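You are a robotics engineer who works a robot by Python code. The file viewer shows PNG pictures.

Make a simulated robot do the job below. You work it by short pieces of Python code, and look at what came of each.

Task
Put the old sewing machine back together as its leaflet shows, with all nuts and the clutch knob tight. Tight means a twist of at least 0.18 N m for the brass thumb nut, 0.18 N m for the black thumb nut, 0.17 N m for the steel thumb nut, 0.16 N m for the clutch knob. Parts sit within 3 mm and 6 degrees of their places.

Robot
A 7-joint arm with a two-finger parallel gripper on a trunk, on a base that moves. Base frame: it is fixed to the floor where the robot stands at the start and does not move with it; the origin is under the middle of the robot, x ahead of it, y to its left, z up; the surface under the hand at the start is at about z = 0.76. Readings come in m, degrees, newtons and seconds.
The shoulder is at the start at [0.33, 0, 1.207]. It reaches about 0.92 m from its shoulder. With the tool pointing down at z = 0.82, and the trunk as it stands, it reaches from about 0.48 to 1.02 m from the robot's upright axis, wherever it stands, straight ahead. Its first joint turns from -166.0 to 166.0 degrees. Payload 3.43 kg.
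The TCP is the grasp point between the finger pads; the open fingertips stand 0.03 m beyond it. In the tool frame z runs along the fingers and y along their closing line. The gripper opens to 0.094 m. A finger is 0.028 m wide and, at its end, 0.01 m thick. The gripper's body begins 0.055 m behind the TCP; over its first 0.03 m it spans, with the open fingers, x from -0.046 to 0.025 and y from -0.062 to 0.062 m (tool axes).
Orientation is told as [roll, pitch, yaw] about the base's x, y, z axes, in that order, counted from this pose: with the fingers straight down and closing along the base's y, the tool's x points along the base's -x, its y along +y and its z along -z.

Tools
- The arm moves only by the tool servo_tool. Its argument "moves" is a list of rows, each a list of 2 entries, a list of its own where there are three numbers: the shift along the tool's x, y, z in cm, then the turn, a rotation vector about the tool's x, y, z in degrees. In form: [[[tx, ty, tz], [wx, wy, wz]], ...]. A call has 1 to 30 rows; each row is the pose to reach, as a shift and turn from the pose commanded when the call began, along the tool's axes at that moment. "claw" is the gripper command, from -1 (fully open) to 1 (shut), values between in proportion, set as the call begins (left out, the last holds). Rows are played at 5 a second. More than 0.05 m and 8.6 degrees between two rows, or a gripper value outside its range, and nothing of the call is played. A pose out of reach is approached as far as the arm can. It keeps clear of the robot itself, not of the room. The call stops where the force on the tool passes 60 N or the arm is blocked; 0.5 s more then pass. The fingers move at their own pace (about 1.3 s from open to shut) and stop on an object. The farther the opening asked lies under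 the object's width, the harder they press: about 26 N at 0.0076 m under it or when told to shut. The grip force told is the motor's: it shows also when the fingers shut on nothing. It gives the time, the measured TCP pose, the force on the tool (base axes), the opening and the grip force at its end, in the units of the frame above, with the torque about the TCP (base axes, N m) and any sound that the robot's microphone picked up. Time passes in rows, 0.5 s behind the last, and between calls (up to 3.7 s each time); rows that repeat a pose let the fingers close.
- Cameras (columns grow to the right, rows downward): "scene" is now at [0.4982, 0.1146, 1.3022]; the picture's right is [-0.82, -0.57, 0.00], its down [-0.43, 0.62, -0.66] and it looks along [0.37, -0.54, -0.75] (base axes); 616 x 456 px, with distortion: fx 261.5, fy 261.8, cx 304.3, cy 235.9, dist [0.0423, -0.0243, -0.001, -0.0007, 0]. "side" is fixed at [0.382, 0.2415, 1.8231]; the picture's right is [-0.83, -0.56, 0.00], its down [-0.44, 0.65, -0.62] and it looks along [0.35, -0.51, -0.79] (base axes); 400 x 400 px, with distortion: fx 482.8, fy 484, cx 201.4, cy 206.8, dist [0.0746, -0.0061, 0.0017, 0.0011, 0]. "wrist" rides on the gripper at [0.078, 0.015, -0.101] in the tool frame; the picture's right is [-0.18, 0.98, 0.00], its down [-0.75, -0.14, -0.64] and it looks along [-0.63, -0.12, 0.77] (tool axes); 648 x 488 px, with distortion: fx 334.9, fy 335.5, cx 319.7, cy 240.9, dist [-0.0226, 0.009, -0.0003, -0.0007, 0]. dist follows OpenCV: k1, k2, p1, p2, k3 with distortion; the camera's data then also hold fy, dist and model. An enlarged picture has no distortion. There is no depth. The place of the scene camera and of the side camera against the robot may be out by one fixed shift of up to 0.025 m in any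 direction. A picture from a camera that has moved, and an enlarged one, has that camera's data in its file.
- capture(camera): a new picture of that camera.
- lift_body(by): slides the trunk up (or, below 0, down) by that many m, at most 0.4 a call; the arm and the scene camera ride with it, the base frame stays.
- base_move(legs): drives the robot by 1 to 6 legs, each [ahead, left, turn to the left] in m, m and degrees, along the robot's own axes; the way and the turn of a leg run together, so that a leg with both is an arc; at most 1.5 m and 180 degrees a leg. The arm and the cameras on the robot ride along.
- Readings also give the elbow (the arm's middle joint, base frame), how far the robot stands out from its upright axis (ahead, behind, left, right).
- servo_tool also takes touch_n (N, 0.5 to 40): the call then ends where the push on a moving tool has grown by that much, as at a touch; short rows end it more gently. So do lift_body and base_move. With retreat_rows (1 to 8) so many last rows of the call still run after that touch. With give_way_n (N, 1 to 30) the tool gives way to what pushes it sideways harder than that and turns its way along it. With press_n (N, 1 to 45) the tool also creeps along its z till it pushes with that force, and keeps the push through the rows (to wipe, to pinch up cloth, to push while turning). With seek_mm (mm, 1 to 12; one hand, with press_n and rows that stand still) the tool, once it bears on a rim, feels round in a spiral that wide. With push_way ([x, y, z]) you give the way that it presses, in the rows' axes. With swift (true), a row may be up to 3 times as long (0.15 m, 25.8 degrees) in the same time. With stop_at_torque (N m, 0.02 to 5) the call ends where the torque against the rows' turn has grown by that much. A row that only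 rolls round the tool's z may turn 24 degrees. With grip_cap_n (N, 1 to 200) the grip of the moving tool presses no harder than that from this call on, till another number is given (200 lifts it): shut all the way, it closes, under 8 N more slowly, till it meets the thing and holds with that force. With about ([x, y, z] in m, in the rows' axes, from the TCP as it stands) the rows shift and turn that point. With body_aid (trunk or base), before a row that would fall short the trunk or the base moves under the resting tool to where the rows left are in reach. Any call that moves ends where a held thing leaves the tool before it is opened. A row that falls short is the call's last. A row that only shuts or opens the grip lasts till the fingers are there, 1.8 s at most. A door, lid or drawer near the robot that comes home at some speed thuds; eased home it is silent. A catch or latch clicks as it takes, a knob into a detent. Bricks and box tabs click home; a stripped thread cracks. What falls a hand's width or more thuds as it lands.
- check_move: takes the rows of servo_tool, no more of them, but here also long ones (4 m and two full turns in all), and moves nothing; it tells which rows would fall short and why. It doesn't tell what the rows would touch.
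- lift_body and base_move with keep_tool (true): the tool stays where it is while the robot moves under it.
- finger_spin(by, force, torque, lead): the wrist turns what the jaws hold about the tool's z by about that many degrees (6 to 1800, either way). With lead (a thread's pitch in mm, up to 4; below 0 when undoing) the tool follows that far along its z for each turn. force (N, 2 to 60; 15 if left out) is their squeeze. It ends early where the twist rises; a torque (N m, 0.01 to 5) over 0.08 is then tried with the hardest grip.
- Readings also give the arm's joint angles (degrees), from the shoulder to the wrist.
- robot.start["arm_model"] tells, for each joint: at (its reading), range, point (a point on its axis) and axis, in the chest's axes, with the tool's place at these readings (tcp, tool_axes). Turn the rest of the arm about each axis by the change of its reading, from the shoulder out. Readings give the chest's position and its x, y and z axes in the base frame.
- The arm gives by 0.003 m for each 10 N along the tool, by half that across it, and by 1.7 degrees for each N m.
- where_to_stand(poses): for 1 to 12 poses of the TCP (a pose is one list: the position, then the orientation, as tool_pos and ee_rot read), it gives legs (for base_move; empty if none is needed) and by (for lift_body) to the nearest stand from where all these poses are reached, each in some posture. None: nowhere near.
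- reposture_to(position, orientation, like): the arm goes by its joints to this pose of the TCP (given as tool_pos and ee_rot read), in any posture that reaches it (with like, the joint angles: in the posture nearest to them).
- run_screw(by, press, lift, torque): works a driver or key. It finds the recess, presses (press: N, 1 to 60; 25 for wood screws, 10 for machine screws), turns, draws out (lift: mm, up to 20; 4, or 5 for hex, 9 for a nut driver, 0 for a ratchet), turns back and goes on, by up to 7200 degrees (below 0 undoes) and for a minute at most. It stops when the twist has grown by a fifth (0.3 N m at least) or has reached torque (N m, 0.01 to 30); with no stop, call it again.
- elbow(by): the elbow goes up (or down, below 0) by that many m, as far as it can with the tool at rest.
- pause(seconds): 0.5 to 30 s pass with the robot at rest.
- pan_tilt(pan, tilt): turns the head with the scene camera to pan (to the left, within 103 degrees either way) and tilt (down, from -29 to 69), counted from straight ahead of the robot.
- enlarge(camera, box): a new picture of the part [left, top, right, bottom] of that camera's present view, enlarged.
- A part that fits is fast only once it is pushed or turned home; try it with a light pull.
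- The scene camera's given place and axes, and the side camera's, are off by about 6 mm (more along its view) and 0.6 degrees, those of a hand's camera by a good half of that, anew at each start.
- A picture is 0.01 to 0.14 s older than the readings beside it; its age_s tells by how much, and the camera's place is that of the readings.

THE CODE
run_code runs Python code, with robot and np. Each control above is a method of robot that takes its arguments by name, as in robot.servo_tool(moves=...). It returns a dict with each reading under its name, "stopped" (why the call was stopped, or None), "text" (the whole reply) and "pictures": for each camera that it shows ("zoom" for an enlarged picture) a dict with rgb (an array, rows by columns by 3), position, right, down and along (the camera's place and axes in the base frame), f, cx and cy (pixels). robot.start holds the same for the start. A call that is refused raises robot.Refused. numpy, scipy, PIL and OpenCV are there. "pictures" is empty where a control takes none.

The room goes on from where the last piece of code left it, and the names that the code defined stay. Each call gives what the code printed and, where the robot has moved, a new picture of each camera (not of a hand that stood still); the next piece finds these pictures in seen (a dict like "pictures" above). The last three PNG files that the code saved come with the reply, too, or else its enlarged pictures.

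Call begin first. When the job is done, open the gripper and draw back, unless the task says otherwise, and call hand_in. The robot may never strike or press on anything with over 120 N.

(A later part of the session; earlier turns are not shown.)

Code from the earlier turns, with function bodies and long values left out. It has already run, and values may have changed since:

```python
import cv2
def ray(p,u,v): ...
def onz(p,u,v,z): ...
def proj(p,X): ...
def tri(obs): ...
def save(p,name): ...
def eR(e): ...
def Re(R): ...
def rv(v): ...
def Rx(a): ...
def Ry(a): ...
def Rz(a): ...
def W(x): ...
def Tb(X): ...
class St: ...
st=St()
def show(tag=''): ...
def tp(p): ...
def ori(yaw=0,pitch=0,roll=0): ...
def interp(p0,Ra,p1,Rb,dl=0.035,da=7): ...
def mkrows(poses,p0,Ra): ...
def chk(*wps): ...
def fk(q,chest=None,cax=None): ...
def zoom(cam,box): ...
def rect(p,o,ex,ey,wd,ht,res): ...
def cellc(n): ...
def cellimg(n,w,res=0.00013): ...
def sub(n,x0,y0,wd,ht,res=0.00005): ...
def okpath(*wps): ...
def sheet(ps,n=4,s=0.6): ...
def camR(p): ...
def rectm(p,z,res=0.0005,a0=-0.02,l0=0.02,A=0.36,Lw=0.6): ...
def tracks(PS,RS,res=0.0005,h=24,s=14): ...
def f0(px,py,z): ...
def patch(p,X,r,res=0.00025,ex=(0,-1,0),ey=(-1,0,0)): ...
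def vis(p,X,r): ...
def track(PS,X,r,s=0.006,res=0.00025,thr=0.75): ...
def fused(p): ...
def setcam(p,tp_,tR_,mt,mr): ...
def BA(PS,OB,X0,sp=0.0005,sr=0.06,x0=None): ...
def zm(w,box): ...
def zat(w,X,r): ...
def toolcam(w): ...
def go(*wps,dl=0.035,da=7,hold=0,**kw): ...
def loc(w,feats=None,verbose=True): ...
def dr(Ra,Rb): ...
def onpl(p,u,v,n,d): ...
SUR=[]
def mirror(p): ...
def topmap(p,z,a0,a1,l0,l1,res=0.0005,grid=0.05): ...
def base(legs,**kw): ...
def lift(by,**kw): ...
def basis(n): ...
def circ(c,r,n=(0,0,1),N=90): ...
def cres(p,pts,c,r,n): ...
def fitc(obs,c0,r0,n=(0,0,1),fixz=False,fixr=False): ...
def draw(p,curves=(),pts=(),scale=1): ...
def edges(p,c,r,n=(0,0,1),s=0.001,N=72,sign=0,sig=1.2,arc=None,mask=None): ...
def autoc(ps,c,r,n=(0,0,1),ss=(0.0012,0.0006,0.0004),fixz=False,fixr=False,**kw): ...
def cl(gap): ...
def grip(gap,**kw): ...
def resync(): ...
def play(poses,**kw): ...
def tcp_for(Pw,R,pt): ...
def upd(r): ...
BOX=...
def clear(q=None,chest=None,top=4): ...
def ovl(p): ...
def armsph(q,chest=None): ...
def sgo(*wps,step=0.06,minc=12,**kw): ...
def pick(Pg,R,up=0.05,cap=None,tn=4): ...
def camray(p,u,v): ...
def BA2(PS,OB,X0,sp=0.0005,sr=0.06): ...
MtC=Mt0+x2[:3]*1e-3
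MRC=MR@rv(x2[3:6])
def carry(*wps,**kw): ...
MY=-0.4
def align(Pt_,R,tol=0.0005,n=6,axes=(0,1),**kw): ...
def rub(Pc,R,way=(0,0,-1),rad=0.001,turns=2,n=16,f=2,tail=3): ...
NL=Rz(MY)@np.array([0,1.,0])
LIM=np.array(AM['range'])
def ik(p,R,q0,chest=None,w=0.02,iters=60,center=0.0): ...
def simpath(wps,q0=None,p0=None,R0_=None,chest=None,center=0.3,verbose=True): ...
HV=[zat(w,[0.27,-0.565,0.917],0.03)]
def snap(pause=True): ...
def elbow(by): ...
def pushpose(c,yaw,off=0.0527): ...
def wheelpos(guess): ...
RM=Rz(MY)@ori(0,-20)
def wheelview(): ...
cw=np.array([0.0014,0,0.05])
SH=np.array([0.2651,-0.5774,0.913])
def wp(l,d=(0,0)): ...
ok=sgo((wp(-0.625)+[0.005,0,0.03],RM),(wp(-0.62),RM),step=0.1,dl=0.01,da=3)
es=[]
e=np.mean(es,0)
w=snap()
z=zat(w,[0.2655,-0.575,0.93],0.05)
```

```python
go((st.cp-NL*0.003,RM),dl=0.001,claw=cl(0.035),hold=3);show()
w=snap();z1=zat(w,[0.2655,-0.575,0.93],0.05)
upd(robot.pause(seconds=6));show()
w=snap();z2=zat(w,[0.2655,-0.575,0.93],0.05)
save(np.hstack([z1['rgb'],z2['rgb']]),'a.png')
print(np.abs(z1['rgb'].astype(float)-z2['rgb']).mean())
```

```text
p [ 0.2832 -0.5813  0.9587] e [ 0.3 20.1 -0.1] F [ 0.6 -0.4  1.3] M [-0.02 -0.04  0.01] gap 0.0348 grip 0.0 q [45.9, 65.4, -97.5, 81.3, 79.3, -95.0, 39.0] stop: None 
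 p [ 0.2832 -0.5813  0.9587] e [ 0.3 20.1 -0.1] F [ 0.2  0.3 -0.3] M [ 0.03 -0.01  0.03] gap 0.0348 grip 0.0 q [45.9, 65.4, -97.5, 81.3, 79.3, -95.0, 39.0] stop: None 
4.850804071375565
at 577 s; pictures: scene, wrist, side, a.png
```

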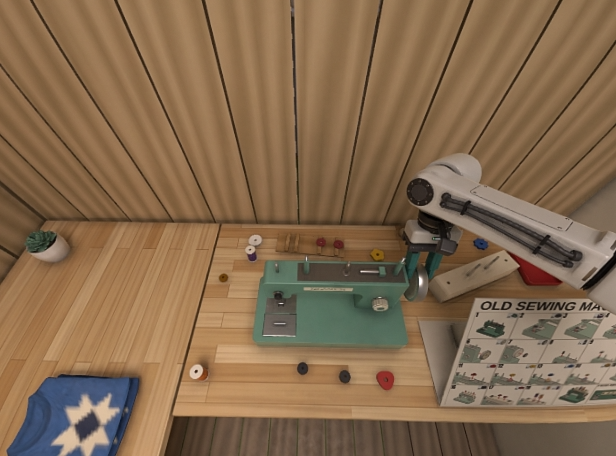

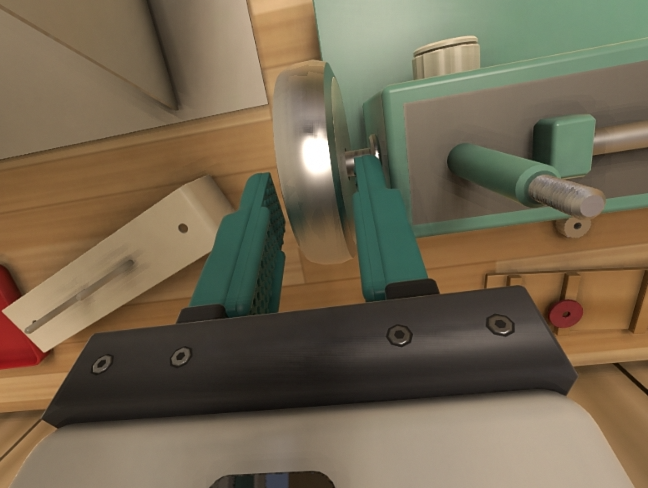

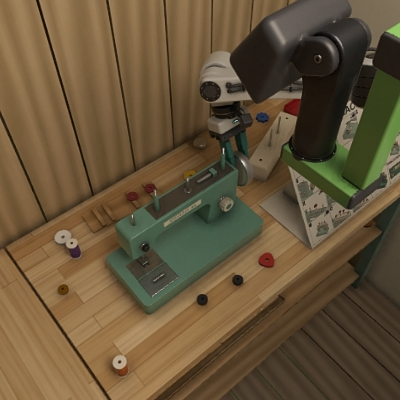

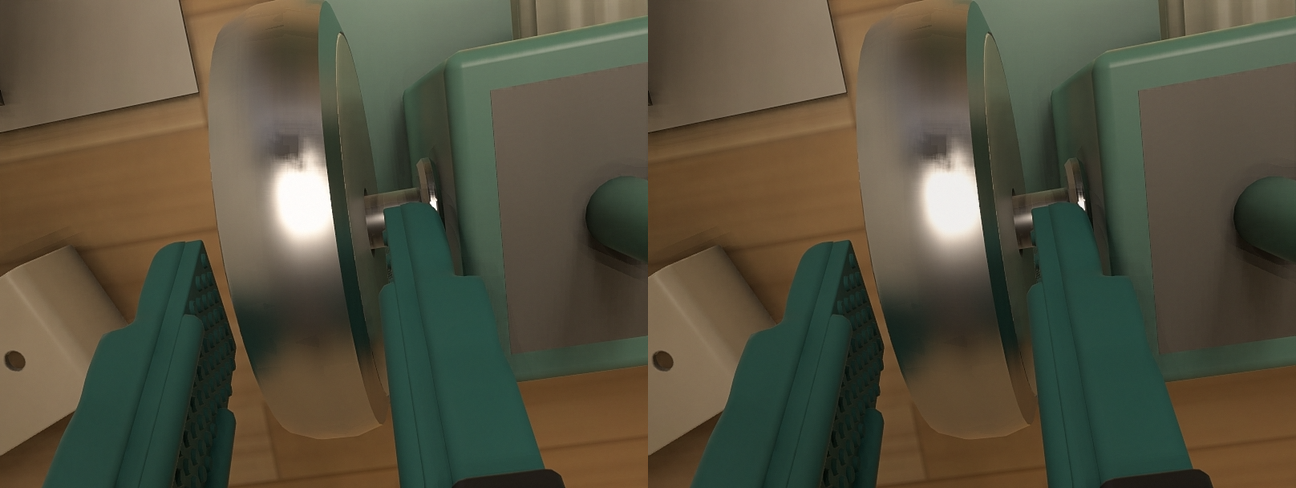

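```python
go((st.cp-st.cR[:,2]*0.04,RM),dl=0.004,touch_n=4);show()
st.filt=True
RP=Rx(20)@RM
def pp(l,r=0.011): return tcp_for([0.2651,l,0.913+r],RP,[0,0.0095,0.03])
ok=sgo((st.cp+[0,-0.045,0.0],RP),step=0.1);grip(None)
ok=ok and sgo((pp(-0.607),RP),step=0.1,dl=0.01,touch_n=4)
w=snap();z1=zat(w,[0.2655,-0.58,0.925],0.055)
if ok:
    go((pp(-0.573),RP),dl=0.001,touch_n=8);print(st.fp+st.fR@[0,0.0095,0.03]);show()
w=snap();z2=zat(w,[0.2655,-0.58,0.925],0.055)
save(np.hstack([z1['rgb'],z2['rgb']]),'a.png')
```

```text
p [ 0.2978 -0.5812  0.9972] e [ 0.3 20.1 -0.1] F [-0.8  0.5 -0.3] M [-0.01  0.01 -0.02] gap 0.0348 grip 0.0 q [45.1, 68.0, -94.3, 82.0, 81.6, -98.4, 39.6] stop: None 
[(('body', 'posts'), 98), (('cam', 'leaf'), 102), (('body', 'arm'), 117), (('body', 'leaf'), 120)]
[(('cam', 'leaf'), 46), (('body', 'arm'), 73), (('body', 'posts'), 73), (('body', 'leaf'), 93)]
STOPPED stopped in row 4: the force on the tool changed by as much a
[ 0.265  -0.5773  0.9254]
 p [ 0.2746 -0.5961  0.9479] e [20.8 19.5  6.4] F [-1.9 -3.9  1.2] M [-0.11  0.02  0.02] gap 0.0002 grip 20.6 q [51.1, 60.8, -90.6, 75.1, 87.8, -93.0, 22.3] stop: stopped in row 4: the force on the tool changed by as much as was asked; the commanded pose now lies on the row's line, as far along as the tool got
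at 594 s; pictures: scene, wrist, side, a.png
```

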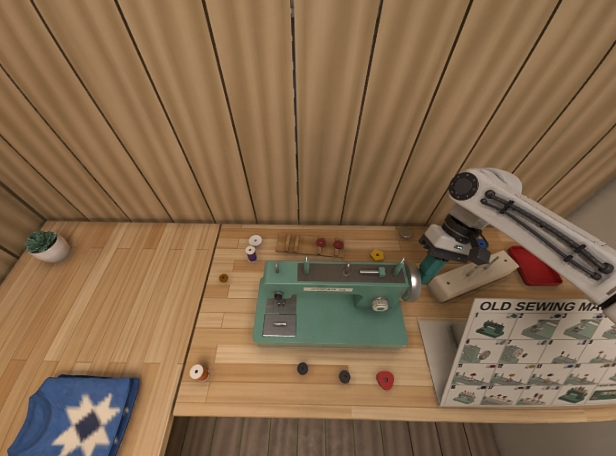

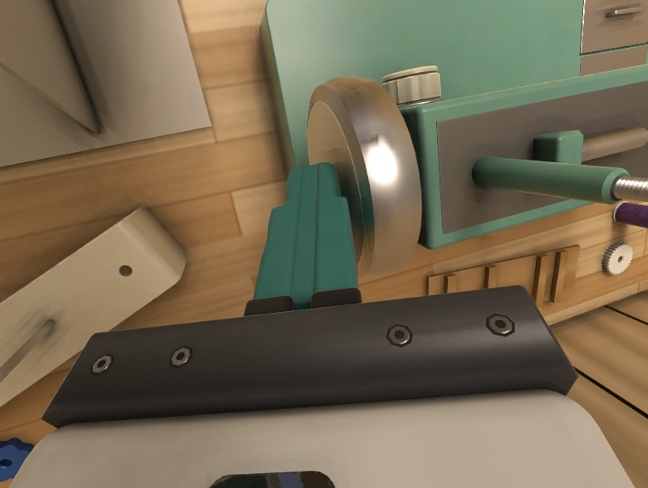

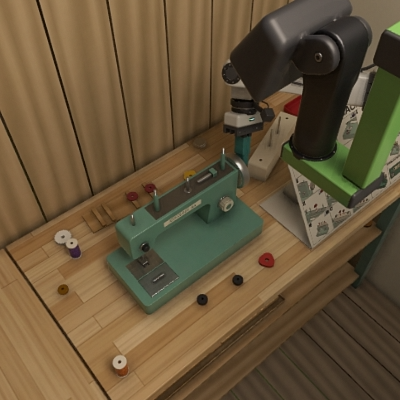

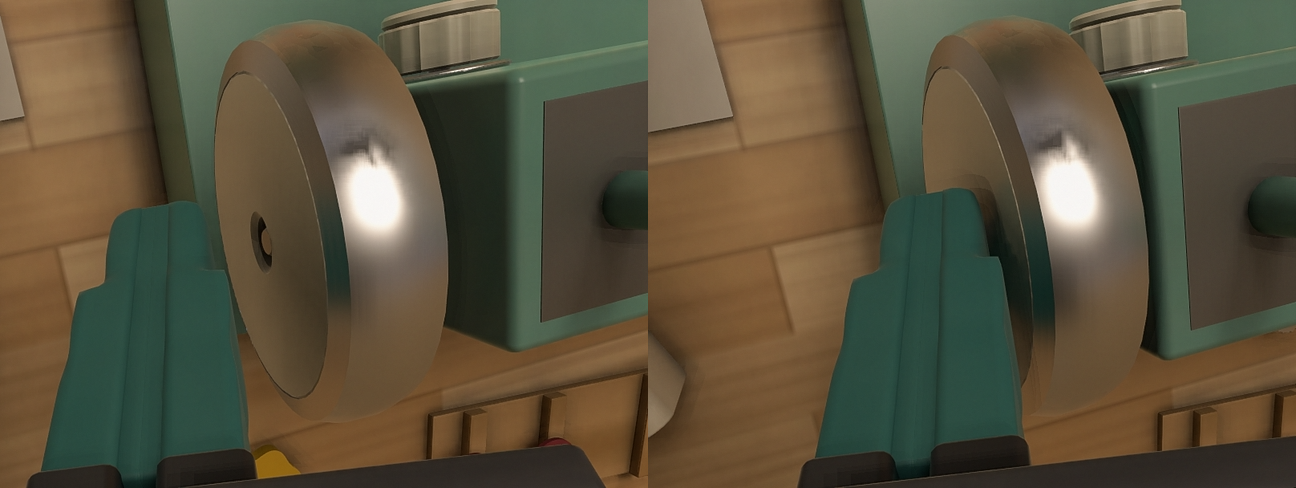

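```python
go((st.cp-NL*0.02,RP),dl=0.005)
TV=[];OV=[]
for p,R in [([0.30,-0.66,0.99],Rx(25)@ori(0,-15)),([0.29,-0.66,1.0],ori(70,15)),([0.33,-0.68,1.0],ori(110,15))]:
    if not sgo((p,R),step=0.1,claw=-1): break
    w=snap();TV.append(zat(w,[0.2651,-0.58,0.913],0.055));OV.append(w);show()
save(sheet(TV,2,1),'a.png')
```

```text
[(('cam', 'leaf'), 82), (('body', 'leaf'), 112), (('flange', 'leaf'), 122), (('body', 'posts'), 128)]
 p [ 0.2974 -0.6608  0.9891] e [25.7 13.6  6.7] F [ 0.3 -0.4  0.3] M [0.05 0.   0.01] gap 0.0939 grip 0.1 q [53.7, 63.7, -84.1, 69.1, 90.9, -94.6, 11.7] stop: None 
[(('cam', 'leaf'), 58), (('body', 'leaf'), 59), (('flange', 'leaf'), 92), (('body', 'posts'), 124)]
 p [ 0.2876 -0.6612  1.    ] e [  0.1 -15.   70.1] F [-0.3  0.7 -0.7] M [-0.03  0.02  0.04] gap 0.0939 grip 0.2 q [69.3, 63.2, -94.7, 97.3, 72.8, -77.9, -41.6] stop: None 
[(('body', 'leaf'), 107), (('flange', 'leaf'), 143), (('body', 'posts'), 149), (('wrist', 'wall'), 155)]
 p [ 0.3297 -0.6804  1.0011] e [  0.  -15.2 109.7] F [-0.1  0.4  0.1] M [ 0.01 -0.04  0.02] gap 0.0939 grip 0.0 q [56.0, 69.1, -92.2, 75.8, 85.5, -82.7, -89.9] stop: None
at 605 s; pictures: scene, wrist, side, a.png
```

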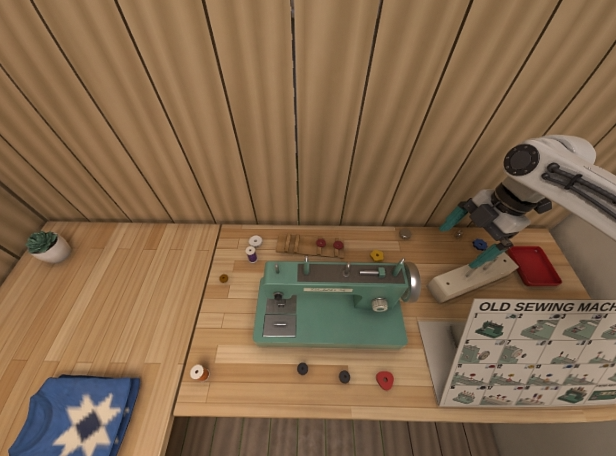

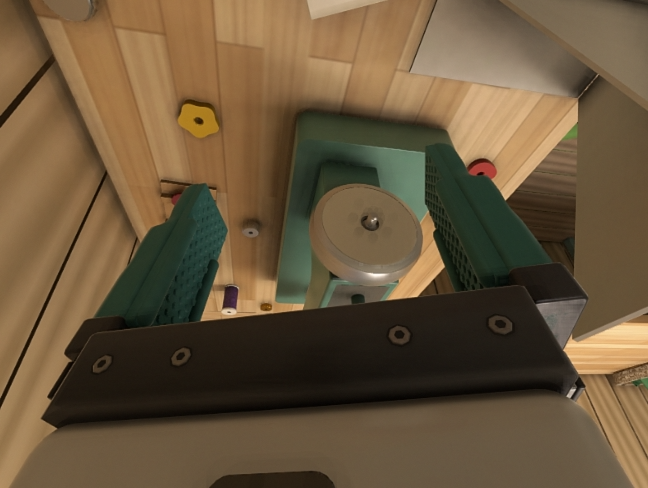

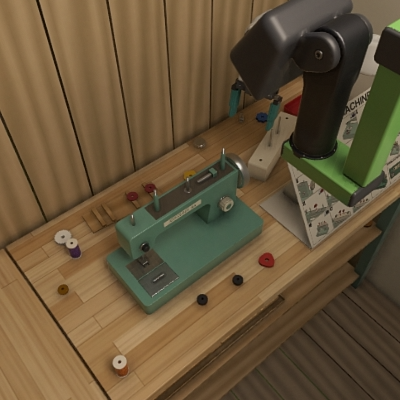

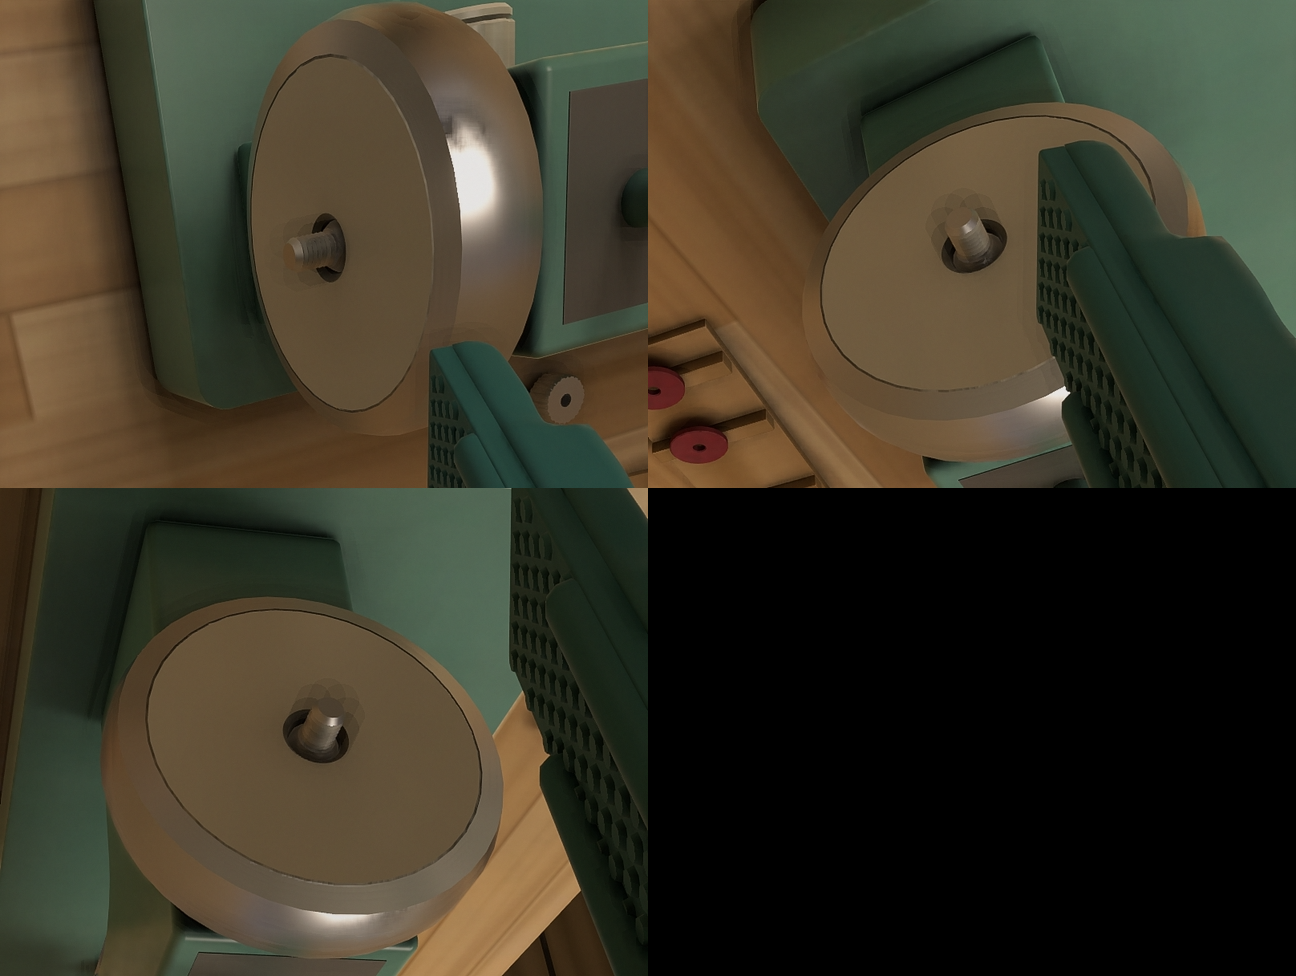

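```python
TIP,e=tri([(TV[0],293,252),(TV[1],312,217),(TV[2],328,219)]);print(TIP,e)
print(autoc(TV,[0.265,-0.577,0.9125],0.0398,NL,ss=(0.002,0.001,0.0006)))
for i in (5,6,7):
    p=SUR[i]['raw'];a,R=fused(p);SUR[i].update({k:v for k,v in setcam(p,a,R,MtC,MRC).items() if k in('position','right','down','along')})
save(np.hstack([cv2.resize(SUR[i]['rgb'].astype(np.uint8),None,fx=1.2,fy=1.2) for i in (6,7)]),'a.png')
```

```text
[ 0.2652 -0.5865  0.9104] [0.3, 0.3, 0.6]
(array([ 0.2657, -0.578 ,  0.9123]), np.float64(0.03946995681828848), 0.202, [61, 45, 61])
at 605 s; pictures: a.png
```

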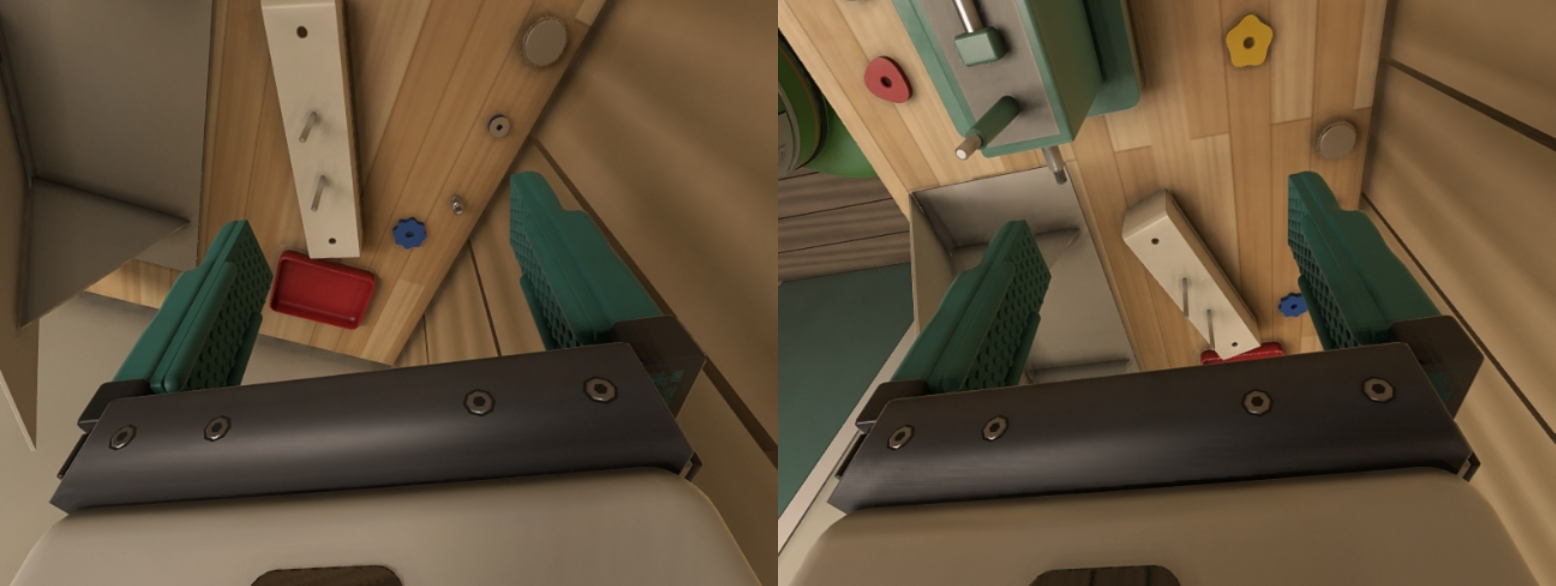

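```python
A,B=SUR[6],SUR[7];s=1.2
def t2(a,b): return tri([(A,a[0]/s,a[1]/s),(B,b[0]/s,b[1]/s)])
pin1,pin2=t2((304,138),(406,314)),t2((314,208),(431,349));print(pin1,pin2)
h1,h2=t2((301,32),(377,241)),t2((332,241),(457,344));print(h1,h2)
print(onz(B,298/s,229/s,0.763),onz(B,349/s,361/s,0.763),onz(A,189/s,221/s,0.763),onpl(A,20/s,328/s,[0,1,0],onz(A,189/s,221/s,0.763)[1]))
for k in('cover','cpins','lprop'): BOX.pop(k,None)
CAPS={'pin1':(pin1[0]*[1,1,0]+[0,0,0.8],pin1[0],0.003),'pin2':(pin2[0]*[1,1,0]+[0,0,0.8],pin2[0],0.003),
 'cover':(h1[0]-[0,0,0.022]-(h2[0]-h1[0])*0.05,h2[0]-[0,0,0.022]+(h2[0]-h1[0])*0.05,0.036),
 'prop1':(np.array([0.22,-0.70,0.76]),np.array([0.125,-0.70,0.93]),0.003),'prop2':(np.array([0.22,-0.96,0.76]),np.array([0.125,-0.96,0.93]),0.003)}
BOX['wheel']=([0.216,-0.578,0.864],[0.314,-0.554,0.962])
def clear(q=None,chest=None,top=4):
    out={}
    for n,c,r in armsph(st.q if q is None else q,chest):
        ds={k:np.linalg.norm(np.maximum(np.maximum(np.array(lo)-c,c-np.array(hi)),0)) for k,(lo,hi) in BOX.items()}
        a=np.array([0.0275,0.76]);b=np.array([0.18,1.026]);s=np.clip((c[[0,2]]-a)@(b-a)/((b-a)@(b-a)),0,1)
        ds['leaf']=np.hypot(np.linalg.norm(c[[0,2]]-a-s*(b-a)),max(c[1]+0.612,-1.045-c[1],0))
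        for k,(a,b,rr) in CAPS.items():
            s=np.clip((c-a)@(b-a)/((b-a)@(b-a)),0,1);ds[k]=np.linalg.norm(c-a-s*(b-a))-rr
        for k,d in ds.items(): out[(n,k)]=min(out.get((n,k),9),d-r)
    return [(k,int(v*1000)) for k,v in sorted(out.items(),key=lambda kv:kv[1])[:top]]
def RK(spin=0): return Rz(MY)@ori(90,90)@Rz(180+spin)
print(RK())
PK=np.array([0.2651,-0.615,0.913])
rng=np.random.default_rng(0)
for c in ([-0.215,-0.5,1.40],[-0.15,-0.65,1.40],[-0.2,-0.75,1.40]):
    c=np.array(c);sol=[]
    for i in range(60):
        q,e=ik(PK,RK(),rng.uniform(LIM[:,0],LIM[:,1])*0.8,c,iters=50)
        if e<5e-4:
            cc=[x for x in clear(q,c,20) if x[0][0] not in('body','cam','flange')];sol.append((cc[0][1],q.round(0),cc[:2],fk(q,c)[2][3].round(2)))
    sol.sort(key=lambda x:-x[0]);print(c)
    for x in sol[:8]: print(x)
```

```text
(array([ 0.3317, -0.7667,  0.8835]), [1.3, 1.3]) (array([ 0.3522, -0.8183,  0.8908]), [1.7, 1.7])
(array([ 0.3087, -0.7106,  0.8223]), [0.2, 0.2]) (array([ 0.3818, -0.8905,  0.8246]), [0.8, 0.8])
[ 0.2063 -0.7139  0.763 ] [ 0.2071 -0.9719  0.763 ] [ 0.2117 -0.9631  0.763 ] [ 0.1516 -0.9631  0.9654]
[[-0.     1.     0.007]
 [ 0.    -0.007  1.   ]
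 [ 1.     0.    -0.   ]]
[-0.215 -0.5    1.4  ]
[-0.15 -0.65  1.4 ]
(24, array([-137.,  -62.,   47.,   50., -164.,  -79.,   39.]), [(('wrist', 'pin2'), 24), (('fore', 'pin2'), 29)], array([ 0.1 , -0.85,  1.2 ]))
(24, array([  43.,   62., -133.,   50., -164.,  -79.,   39.]), [(('wrist', 'pin2'), 24), (('fore', 'pin2'), 29)], array([ 0.1 , -0.85,  1.2 ]))
(24, array([  43.,   62., -133.,   50., -164.,  -79.,   39.]), [(('wrist', 'pin2'), 24), (('fore', 'pin2'), 29)], array([ 0.1 , -0.85,  1.2 ]))
(21, array([  41.,   63., -138.,   49., -157.,  -81.,   36.]), [(('wrist', 'pin2'), 21), (('fore', 'pin2'), 25)], array([ 0.11, -0.84,  1.21]))
(16, array([  36.,   65., -147.,   46., -146.,  -84.,   32.]), [(('wrist', 'pin2'), 16), (('fore', 'pin2'), 20)], array([ 0.12, -0.82,  1.22]))
(7, array([   5.,   63.,  146.,   42.,  -68., -114.,   25.]), [(('wrist', 'pin2'), 7), (('fore', 'pin2'), 10)], array([ 0.16, -0.7 ,  1.2 ]))
(7, array([   6.,   63.,  147.,   42.,  -69., -113.,   25.]), [(('wrist', 'pin2'), 7), (('fore', 'pin2'), 9)], array([ 0.16, -0.7 ,  1.2 ]))
(-21, array([ 63.,  42., -95.,  63., 142., -79.,  67.]), [(('fore', 'leaf'), -21), (('fore0', 'leaf'), 38)], array([-0.  , -0.85,  1.12]))
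[-0.2  -0.75  1.4 ]
(27, array([-150.,  -58.,   57.,   42., -164.,  -74.,   43.]), [(('wrist', 'pin2'), 27), (('fore0', 'leaf'), 31)], array([ 0.08, -0.87,  1.19]))
(24, array([  26.,   61., -132.,   40., -152.,  -77.,   39.]), [(('wrist', 'pin2'), 24), (('fore', 'pin2'), 29)], array([ 0.09, -0.86,  1.2 ]))
(22, array([ -11.,   59.,  128.,   38.,  -35., -112.,   38.]), [(('wrist', 'pin2'), 22), (('fore', 'pin2'), 27)], array([ 0.11, -0.72,  1.19]))
(20, array([  20.,   63., -147.,   36., -134.,  -82.,   35.]), [(('wrist', 'pin2'), 20), (('fore', 'pin2'), 24)], array([ 0.1 , -0.84,  1.2 ]))
(20, array([  20.,   63., -147.,   36., -134.,  -82.,   35.]), [(('wrist', 'pin2'), 20), (('fore', 'pin2'), 24)], array([ 0.1 , -0.84,  1.2 ]))
(20, array([  20.,   63., -147.,   36., -134.,  -82.,   35.]), [(('wrist', 'pin2'), 20), (('fore', 'pin2'), 24)], array([ 0.1 , -0.84,  1.2 ]))
(20, array([  20.,   63., -147.,   36., -134.,  -82.,   35.]), [(('wrist', 'pin2'), 20), (('fore', 'pin2'), 24)], array([ 0.1 , -0.84,  1.2 ]))
(19, array([  -7.,   61.,  139.,   36.,  -48., -109.,   35.]), [(('wrist', 'pin2'), 19), (('fore', 'pin2'), 23)], array([ 0.11, -0.74,  1.2 ]))
at 605 s; pictures: none, as the robot has not moved
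```

```python
sgo(([0.34,-0.70,1.03],ori(40,5)),([0.35,-0.72,1.03],ori(-20,0)),step=0.1)
base([[0.08,-0.08,0]],keep_tool=True);show();print(clear())
CC=(h1[0]+h2[0])/2;CV=[];CH=[]
for p,R in [([0.36,-0.76,1.0],ori(-68,0)),([0.36,-0.80,1.0],ori(0,0)),([0.37,-0.84,1.0],ori(100,0))]:
    if not sgo((p,R),step=0.1): break
    w=snap();CV.append(w);CH.append([zat(w,h[0],0.04) for h in (h1,h2)]);show()
save(sheet(CV,3,0.8),'a.png');save(sheet([c[0] for c in CH]+[c[1] for c in CH],3,0.8),'b.png')
```

```text
[(('cam', 'leaf'), 122), (('body', 'leaf'), 150), (('wrist', 'wall'), 155), (('fore0', 'leaf'), 159)]
chest [-0.135  -0.5722  1.4007] [0.0702, -0.3297, -14.6] None
 p [ 0.3482 -0.7164  1.0305] e [  0.1  -0.2 -19.8] F [0.1 0.4 0.5] M [ 0.01 -0.03  0.01] gap 0.0939 grip 0.2 q [65.9, 59.2, -90.7, 106.0, 59.9, -97.5, 58.4] stop: None 
[(('cam', 'leaf'), 122), (('fore0', 'leaf'), 127), (('fore', 'leaf'), 143), (('elbow', 'leaf'), 148)]
[(('fore0', 'leaf'), 93), (('fore', 'leaf'), 107), (('elbow', 'leaf'), 130), (('body', 'leaf'), 130)]
 p [ 0.3605 -0.7598  0.9993] e [ -0.4  -0.2 -67.8] F [-0.4 -0.5  0.2] M [-0.02  0.01  0.01] gap 0.0939 grip 0.0 q [65.1, 52.3, -84.0, 96.5, 52.6, -99.0, 94.6] stop: None 
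[(('cam', 'leaf'), 100), (('fore0', 'leaf'), 130), (('fore', 'leaf'), 135), (('wrist', 'wall'), 141)]
 p [ 0.3602 -0.8005  0.9993] e [ 0.1 -0.1 -0.2] F [0.1 1.1 0.2] M [0.   0.02 0.02] gap 0.0939 grip 0.0 q [68.3, 62.8, -93.4, 94.0, 62.7, -88.7, 27.3] stop: None 
[(('body', 'wall'), 123), (('wrist', 'wall'), 133), (('body', 'leaf'), 135), (('flange', 'wall'), 141)]
 p [ 0.3696 -0.84    0.9994] e [-0.1 -0.1 99.8] F [-0.5 -0.  -0.1] M [ 0.    0.03 -0.01] gap 0.0939 grip 0.0 q [67.2, 73.3, -102.2, 87.9, 73.4, -77.6, -75.3] stop: None
at 632 s; pictures: scene, wrist, side, a.png, b.png
```

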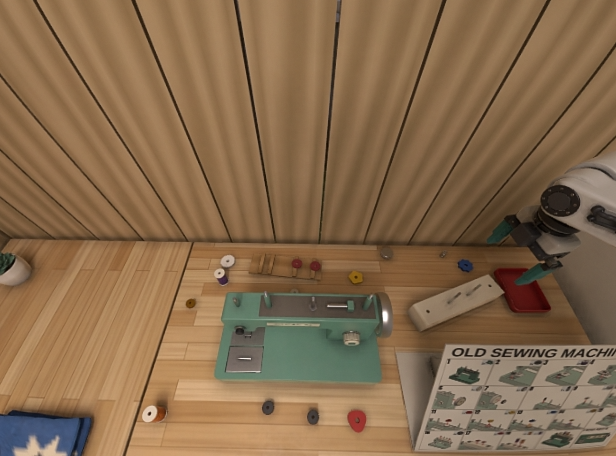

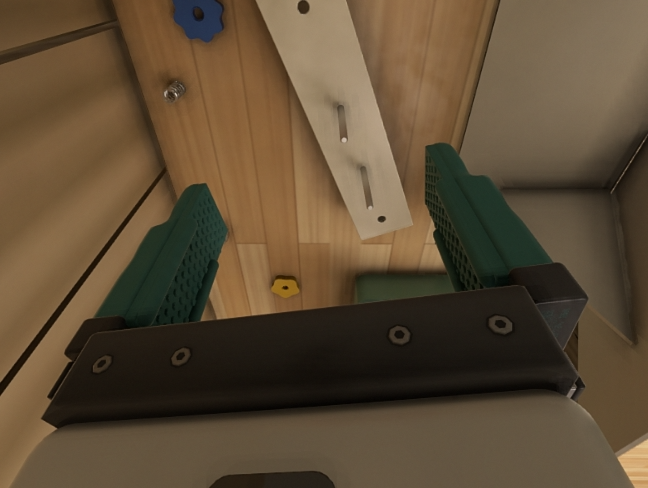

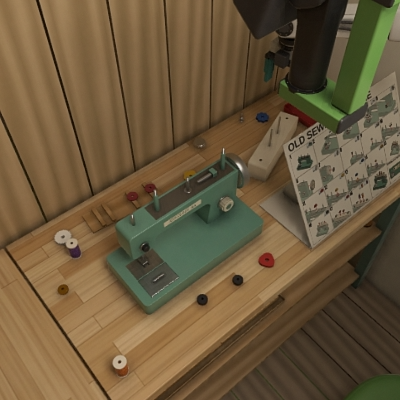

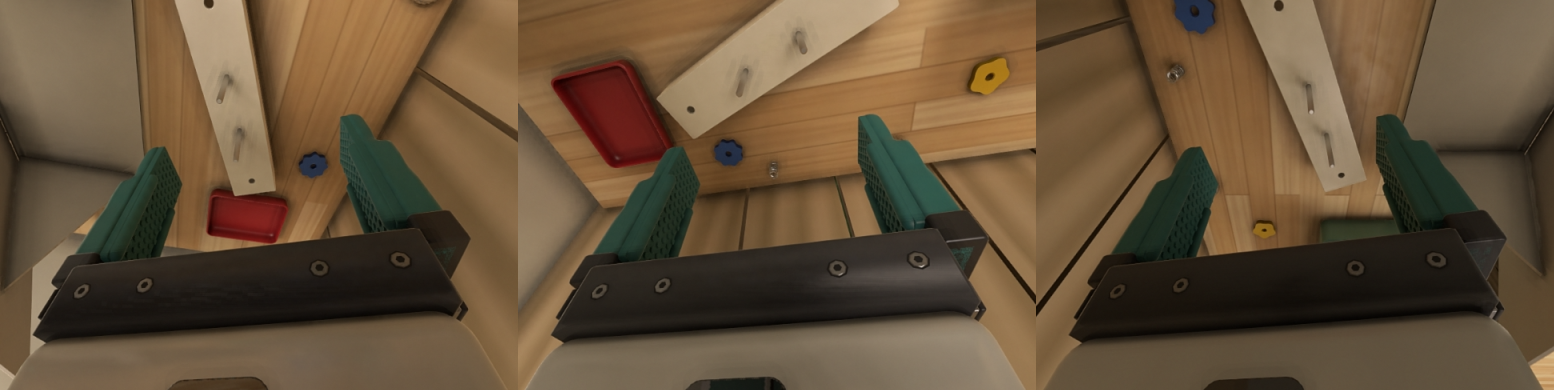

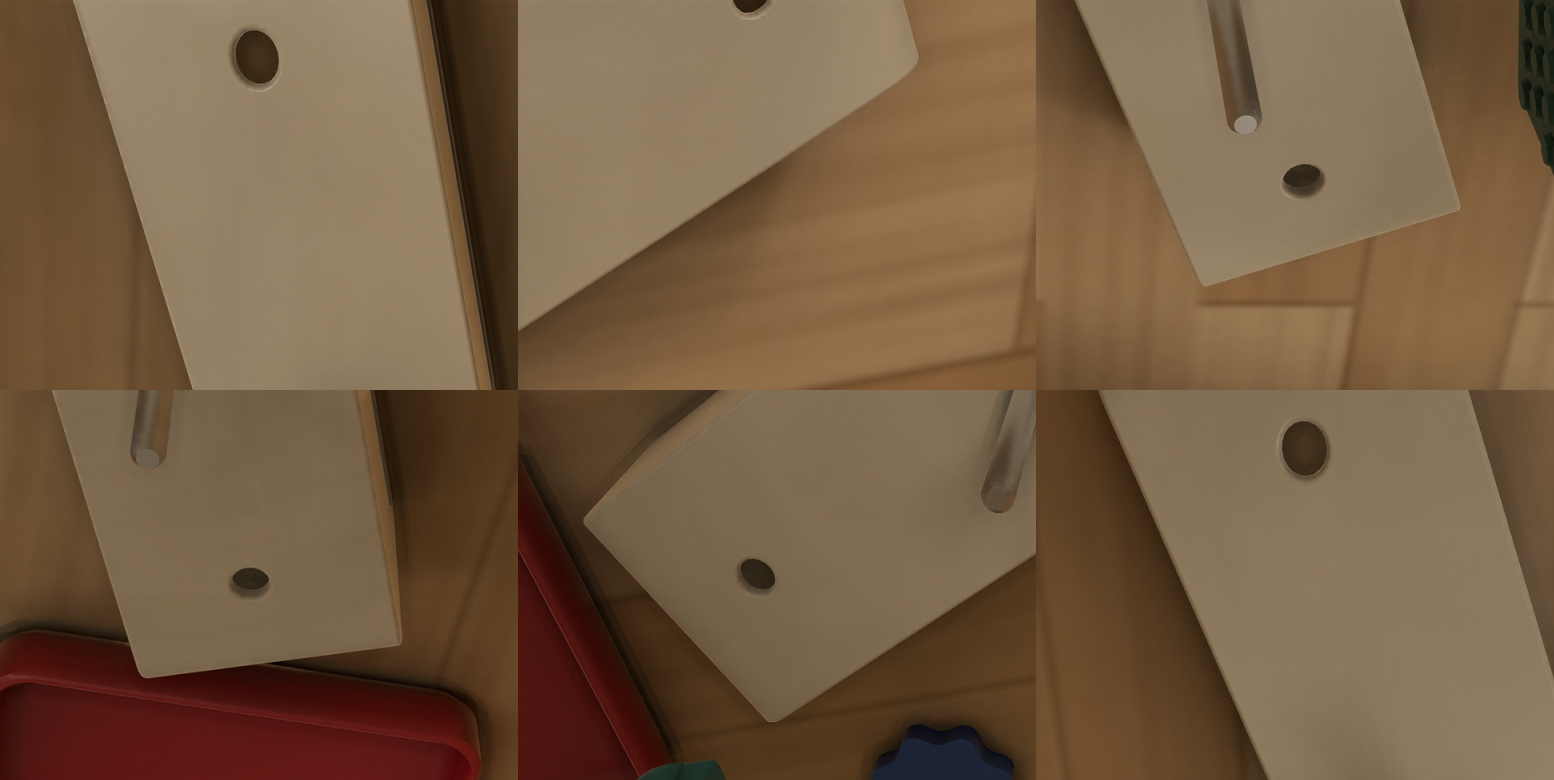

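```python
s=0.8
def T_(*o): return tri([(p,u/s,v/s) for p,u,v in o])
H1=T_((CH[0][0],256,59),(CH[2][0],267,181));H2=T_((CH[0][1],250,193),(CH[1][1],239,187),(CH[2][1],268,60))
P2=T_((CH[0][1],147,68),(CH[1][1],479,107));k1=T_((CH[0][1],140,288),(CH[1][1],65,131));k2=T_((CH[0][1],402,254),(CH[1][1],254,333))
print(H1,H2,P2,k1,k2,sep='\n');print(np.linalg.norm(H1[0]-H2[0]),np.linalg.norm(k1[0]-k2[0]))
u=(H1[0]-H2[0]);u[2]=0;u/=np.linalg.norm(u);CYAW=np.degrees(np.arctan2(u[1],u[0]))-180;CC=(H1[0]+H2[0])/2;print(CYAW,CC)
p1=onz(CH[2][0],209/s,125/s,P2[0][2]);print((p1-CC)@u,(P2[0]-CC)@u,(k1[0]-CC)@u,(onz(CH[2][0],168/s,286/s,CC[2])-CC)@u)
```

```text
(array([ 0.3074, -0.7119,  0.8185]), [0.3, 0.3])
(array([ 0.3808, -0.8959,  0.8186]), [0.5, 0.6, 0.4])
(array([ 0.3534, -0.8277,  0.8797]), [0.2, 0.2])
(array([ 0.363 , -0.9296,  0.8153]), [0.5, 0.5])
(array([ 0.4176, -0.9089,  0.8137]), [0.2, 0.2])
0.198116801553799 0.05845498705871751
-68.23178599772463 [ 0.3441 -0.8039  0.8185]
0.03796130674412626 -0.025595409231325496 -0.12377484976165455 0.1187388632358204
at 632 s; pictures: none, as the robot has not moved
```

```python
for k in('pin1','pin2','cover'): CAPS.pop(k)
Rc=ori(CYAW,0);Pg=np.array([CC[0],CC[1],0.8315])
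ok=sgo(([0.36,-0.81,1.0],ori(15,0)),([0.35,-0.805,0.98],Rc),(Pg+[0,0,0.06],Rc),step=0.1,claw=cl(0.078));show()
if ok:
    for dz in (0.04,0.03,0.022):
        go((Pg+[0,0,dz],Rc));print(((st.fp-Pg)*1e3).round(1),dr(st.fR,Rc).round(2))
    gp,gR=pick(Pg,Rc,up=0.04,tn=3);upd(robot.pause(seconds=1));show();print(clear())
```

```text
[(('fore', 'leaf'), 36), (('fore0', 'leaf'), 53), (('body', 'leaf'), 110), (('wrist', 'leaf'), 111)]
 p [ 0.3419 -0.8047  0.891 ] e [  0.    0.2 -68.3] F [ 0.1  0.3 -0.3] M [-0.04 -0.01  0.  ] gap 0.078 grip 0.1 q [68.0, 46.9, -89.3, 82.9, 47.3, -85.7, 84.8] stop: None 
[-2.1 -0.  39.2] [ 0.18  0.1  -0.01]
[ 0.1  1.1 28.6] [0.18 0.13 0.01]
[ 0.   2.  22.1] [ 0.15  0.17 -0.  ]
at [0.5 0.4 0.3]
grip p [ 0.3451 -0.804   0.8315] e [ -0.1   0.2 -68.3] F [-0.8  0.4 -0.5] M [0.03 0.01 0.02] gap 0.0579 grip 25.3 q [63.1, 44.9, -89.9, 71.0, 46.7, -76.8, 81.6] stop: None 
up p [ 0.3443 -0.8042  0.8728] e [ -0.1   0.2 -68.3] F [ 0.6 -0.  -3.7] M [0.04 0.   0.  ] gap 0.0579 grip 26.5 q [66.4, 46.6, -89.6, 78.9, 47.3, -82.8, 83.8] stop: None 
 p [ 0.3444 -0.8042  0.8724] e [ -0.1   0.2 -68.3] F [ 0.1  0.1 -3.3] M [ 0.04 -0.01 -0.02] gap 0.0579 grip 26.0 q [66.3, 46.6, -89.6, 78.9, 47.3, -82.7, 83.8] stop: None 
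[(('fore', 'leaf'), 26), (('fore0', 'leaf'), 46), (('wrist', 'leaf'), 108), (('cam', 'wheel'), 115)]
at 651 s; pictures: scene, wrist, side
```

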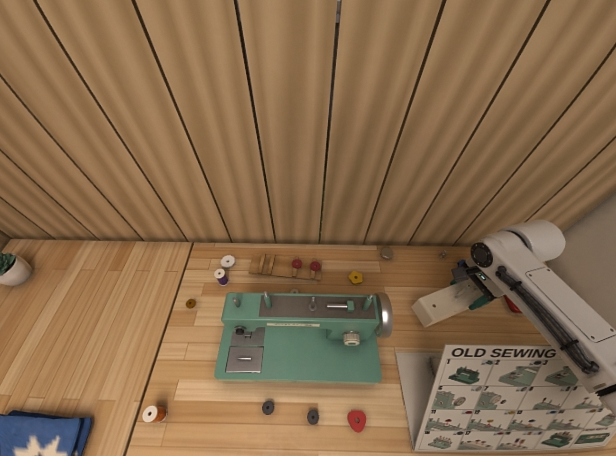

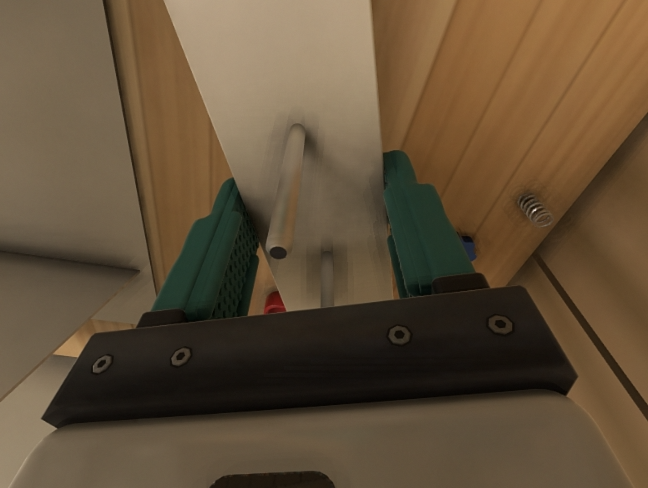

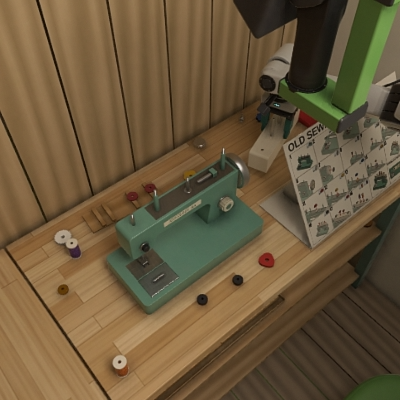

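```python
st.filt=False
ok=sgo(([0.36,-0.79,0.98],Rc),step=0.06,dl=0.015);elbow(0.06)
ok=ok and sgo(([0.37,-0.72,1.13],ori(-60,0)),([0.33,-0.45,1.13],ori(-30,0)),step=0.1,dl=0.02,da=4);show()
if ok:
    base([[-0.04,0.17,0]],keep_tool=True)
    ok=sgo(([0.22,-0.135,1.13],ori(0,0)),step=0.1,dl=0.02,da=4);show()
if ok:
    ok=sgo(([0.21,-0.135,0.90],ori(0,0)),step=0.06,dl=0.015);show()
```

```text
[(('fore0', 'leaf'), 89), (('fore', 'leaf'), 100), (('body', 'leaf'), 124), (('body', 'wall'), 133)]
elbow [ 0.0259 -0.8658  1.2359] [ 67.4  64.4 -98.   93.3  64.1 -84.3  97.5] None [0.2 0.6 1. ]
[(('body', 'posts'), 164), (('wrist', 'wall'), 164), (('elbow', 'leaf'), 165), (('body', 'wall'), 179)]
 p [ 0.3294 -0.4495  1.1293] e [  0.   -0.3 -29.9] F [ 0.2  0.5 -4.2] M [ 0.   -0.01  0.01] gap 0.0579 grip 25.6 q [36.9, 74.1, -89.6, 117.7, 75.8, -97.9, 110.1] stop: None 
chest [-0.1767 -0.3992  1.3984] [0.0729, -0.1503, -14.5] None
[(('body', 'posts'), 184), (('elbow', 'posts'), 193), (('elbow', 'leaf'), 207), (('flange', 'posts'), 219)]
 p [ 0.2195 -0.1356  1.131 ] e [ 0.3  0.2 -0.2] F [-1.3 -0.8 -3.5] M [-0.01  0.02 -0.03] gap 0.0579 grip 26.0 q [19.0, 75.2, -89.9, 118.7, 77.1, -96.8, 99.8] stop: None 
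[(('body', 'arm'), 34), (('body', 'posts'), 64), (('flange', 'arm'), 68), (('flange', 'posts'), 78)]
 p [ 0.2126 -0.1365  0.9021] e [ 0.3  0.2 -0.2] F [-0.1 -0.2 -2.8] M [-0.    0.01 -0.06] gap 0.0579 grip 25.8 q [18.2, 58.4, -110.2, 100.1, 54.8, -78.3, 92.1] stop: None
at 677 s; pictures: scene, wrist, side
```

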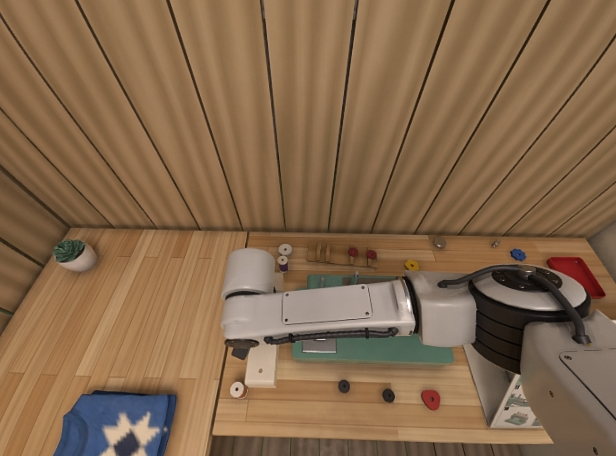

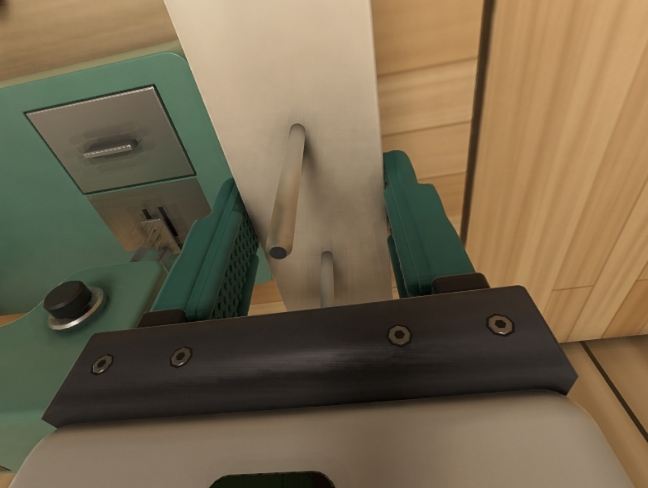

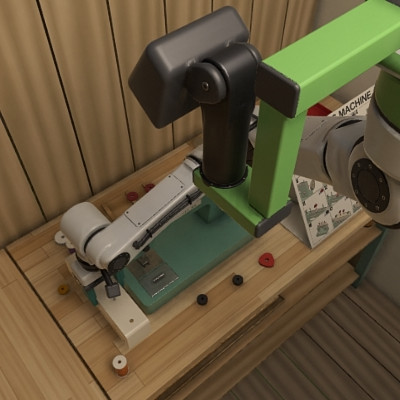

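```python
R_=ori(0,0)
sgo(([0.208,-0.135,0.842],R_),step=0.03,dl=0.01)
go(([0.208,-0.135,0.826],R_),dl=0.001,touch_n=5);show();COV=st.fp.copy();COVR=st.fR.copy()
grip(0.074);st.filt=True
go((st.cp+[0,0,0.10],R_),dl=0.012,touch_n=4);show()
BOX['cover']=([0.086,-0.165,0.76],[0.33,-0.105,0.82]);BOX['cpins']=([0.166,-0.139,0.8],[0.238,-0.131,0.882])
TOPV=[]
PP=dict(stud=[0.267,-0.259,0.99],postL=[0.2665,-0.322,1.02],cam=[0.266,-0.425,1.0],postR=[0.2655,-0.52,1.02])
for p,R in [([0.21,-0.16,1.09],ori(-20,0)),([0.27,-0.22,1.09],ori(-70,0)),([0.24,-0.30,1.09],ori(0,0)),([0.27,-0.36,1.09],ori(80,0)),([0.24,-0.45,1.09],ori(0,0))]:
    if not sgo((p,R),step=0.1,claw=-1): break
    w=snap();TOPV.append((w,{k:zat(w,X,0.025) for k,X in PP.items() if vis(w,X,0.003)}));print(list(TOPV[-1][1]))
save(sheet([t[0] for t in TOPV],3,0.8),'a.png')
```

```text
[(('body', 'arm'), 31), (('flange', 'arm'), 48), (('body', 'posts'), 71), (('wrist', 'posts'), 76)]
STOPPED stopped in row 15: the force on the tool changed by as much 
 p [ 0.2079 -0.1358  0.8318] e [-0.1  0.1 -0.2] F [-0.5 -0.2 -1.8] M [-0.08 -0.13 -0.04] gap 0.0582 grip 26.4 q [15.0, 53.8, -113.4, 89.5, 51.7, -71.0, 89.8] stop: stopped in row 15: the force on the tool changed by as much as was asked; the commanded pose now lies on the row's line, as far along as the tool got 
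 p [ 0.2101 -0.1357  0.9329] e [-0.1  0.1 -0.3] F [0.  0.2 0.9] M [0.04 0.   0.02] gap 0.0737 grip 0.1 q [18.7, 60.8, -108.5, 104.5, 56.9, -81.6, 94.1] stop: None 
[(('body', 'posts'), 144), (('elbow', 'leaf'), 163), (('elbow', 'posts'), 167), (('flange', 'posts'), 175)]
['stud', 'postR']
[(('body', 'posts'), 122), (('elbow', 'leaf'), 138), (('flange', 'posts'), 151), (('upper', 'leaf'), 162)]
['stud', 'postL']
[(('body', 'posts'), 120), (('flange', 'posts'), 149), (('elbow', 'leaf'), 170), (('body', 'arm'), 184)]
['stud', 'postL', 'cam', 'postR']
[(('body', 'posts'), 121), (('flange', 'posts'), 148), (('cam', 'posts'), 158), (('body', 'arm'), 185)]
['stud', 'postL', 'cam']
[(('body', 'posts'), 120), (('flange', 'posts'), 149), (('body', 'leaf'), 172), (('body', 'arm'), 184)]
['postL', 'cam']
at 708 s; pictures: scene, wrist, side, a.png
```

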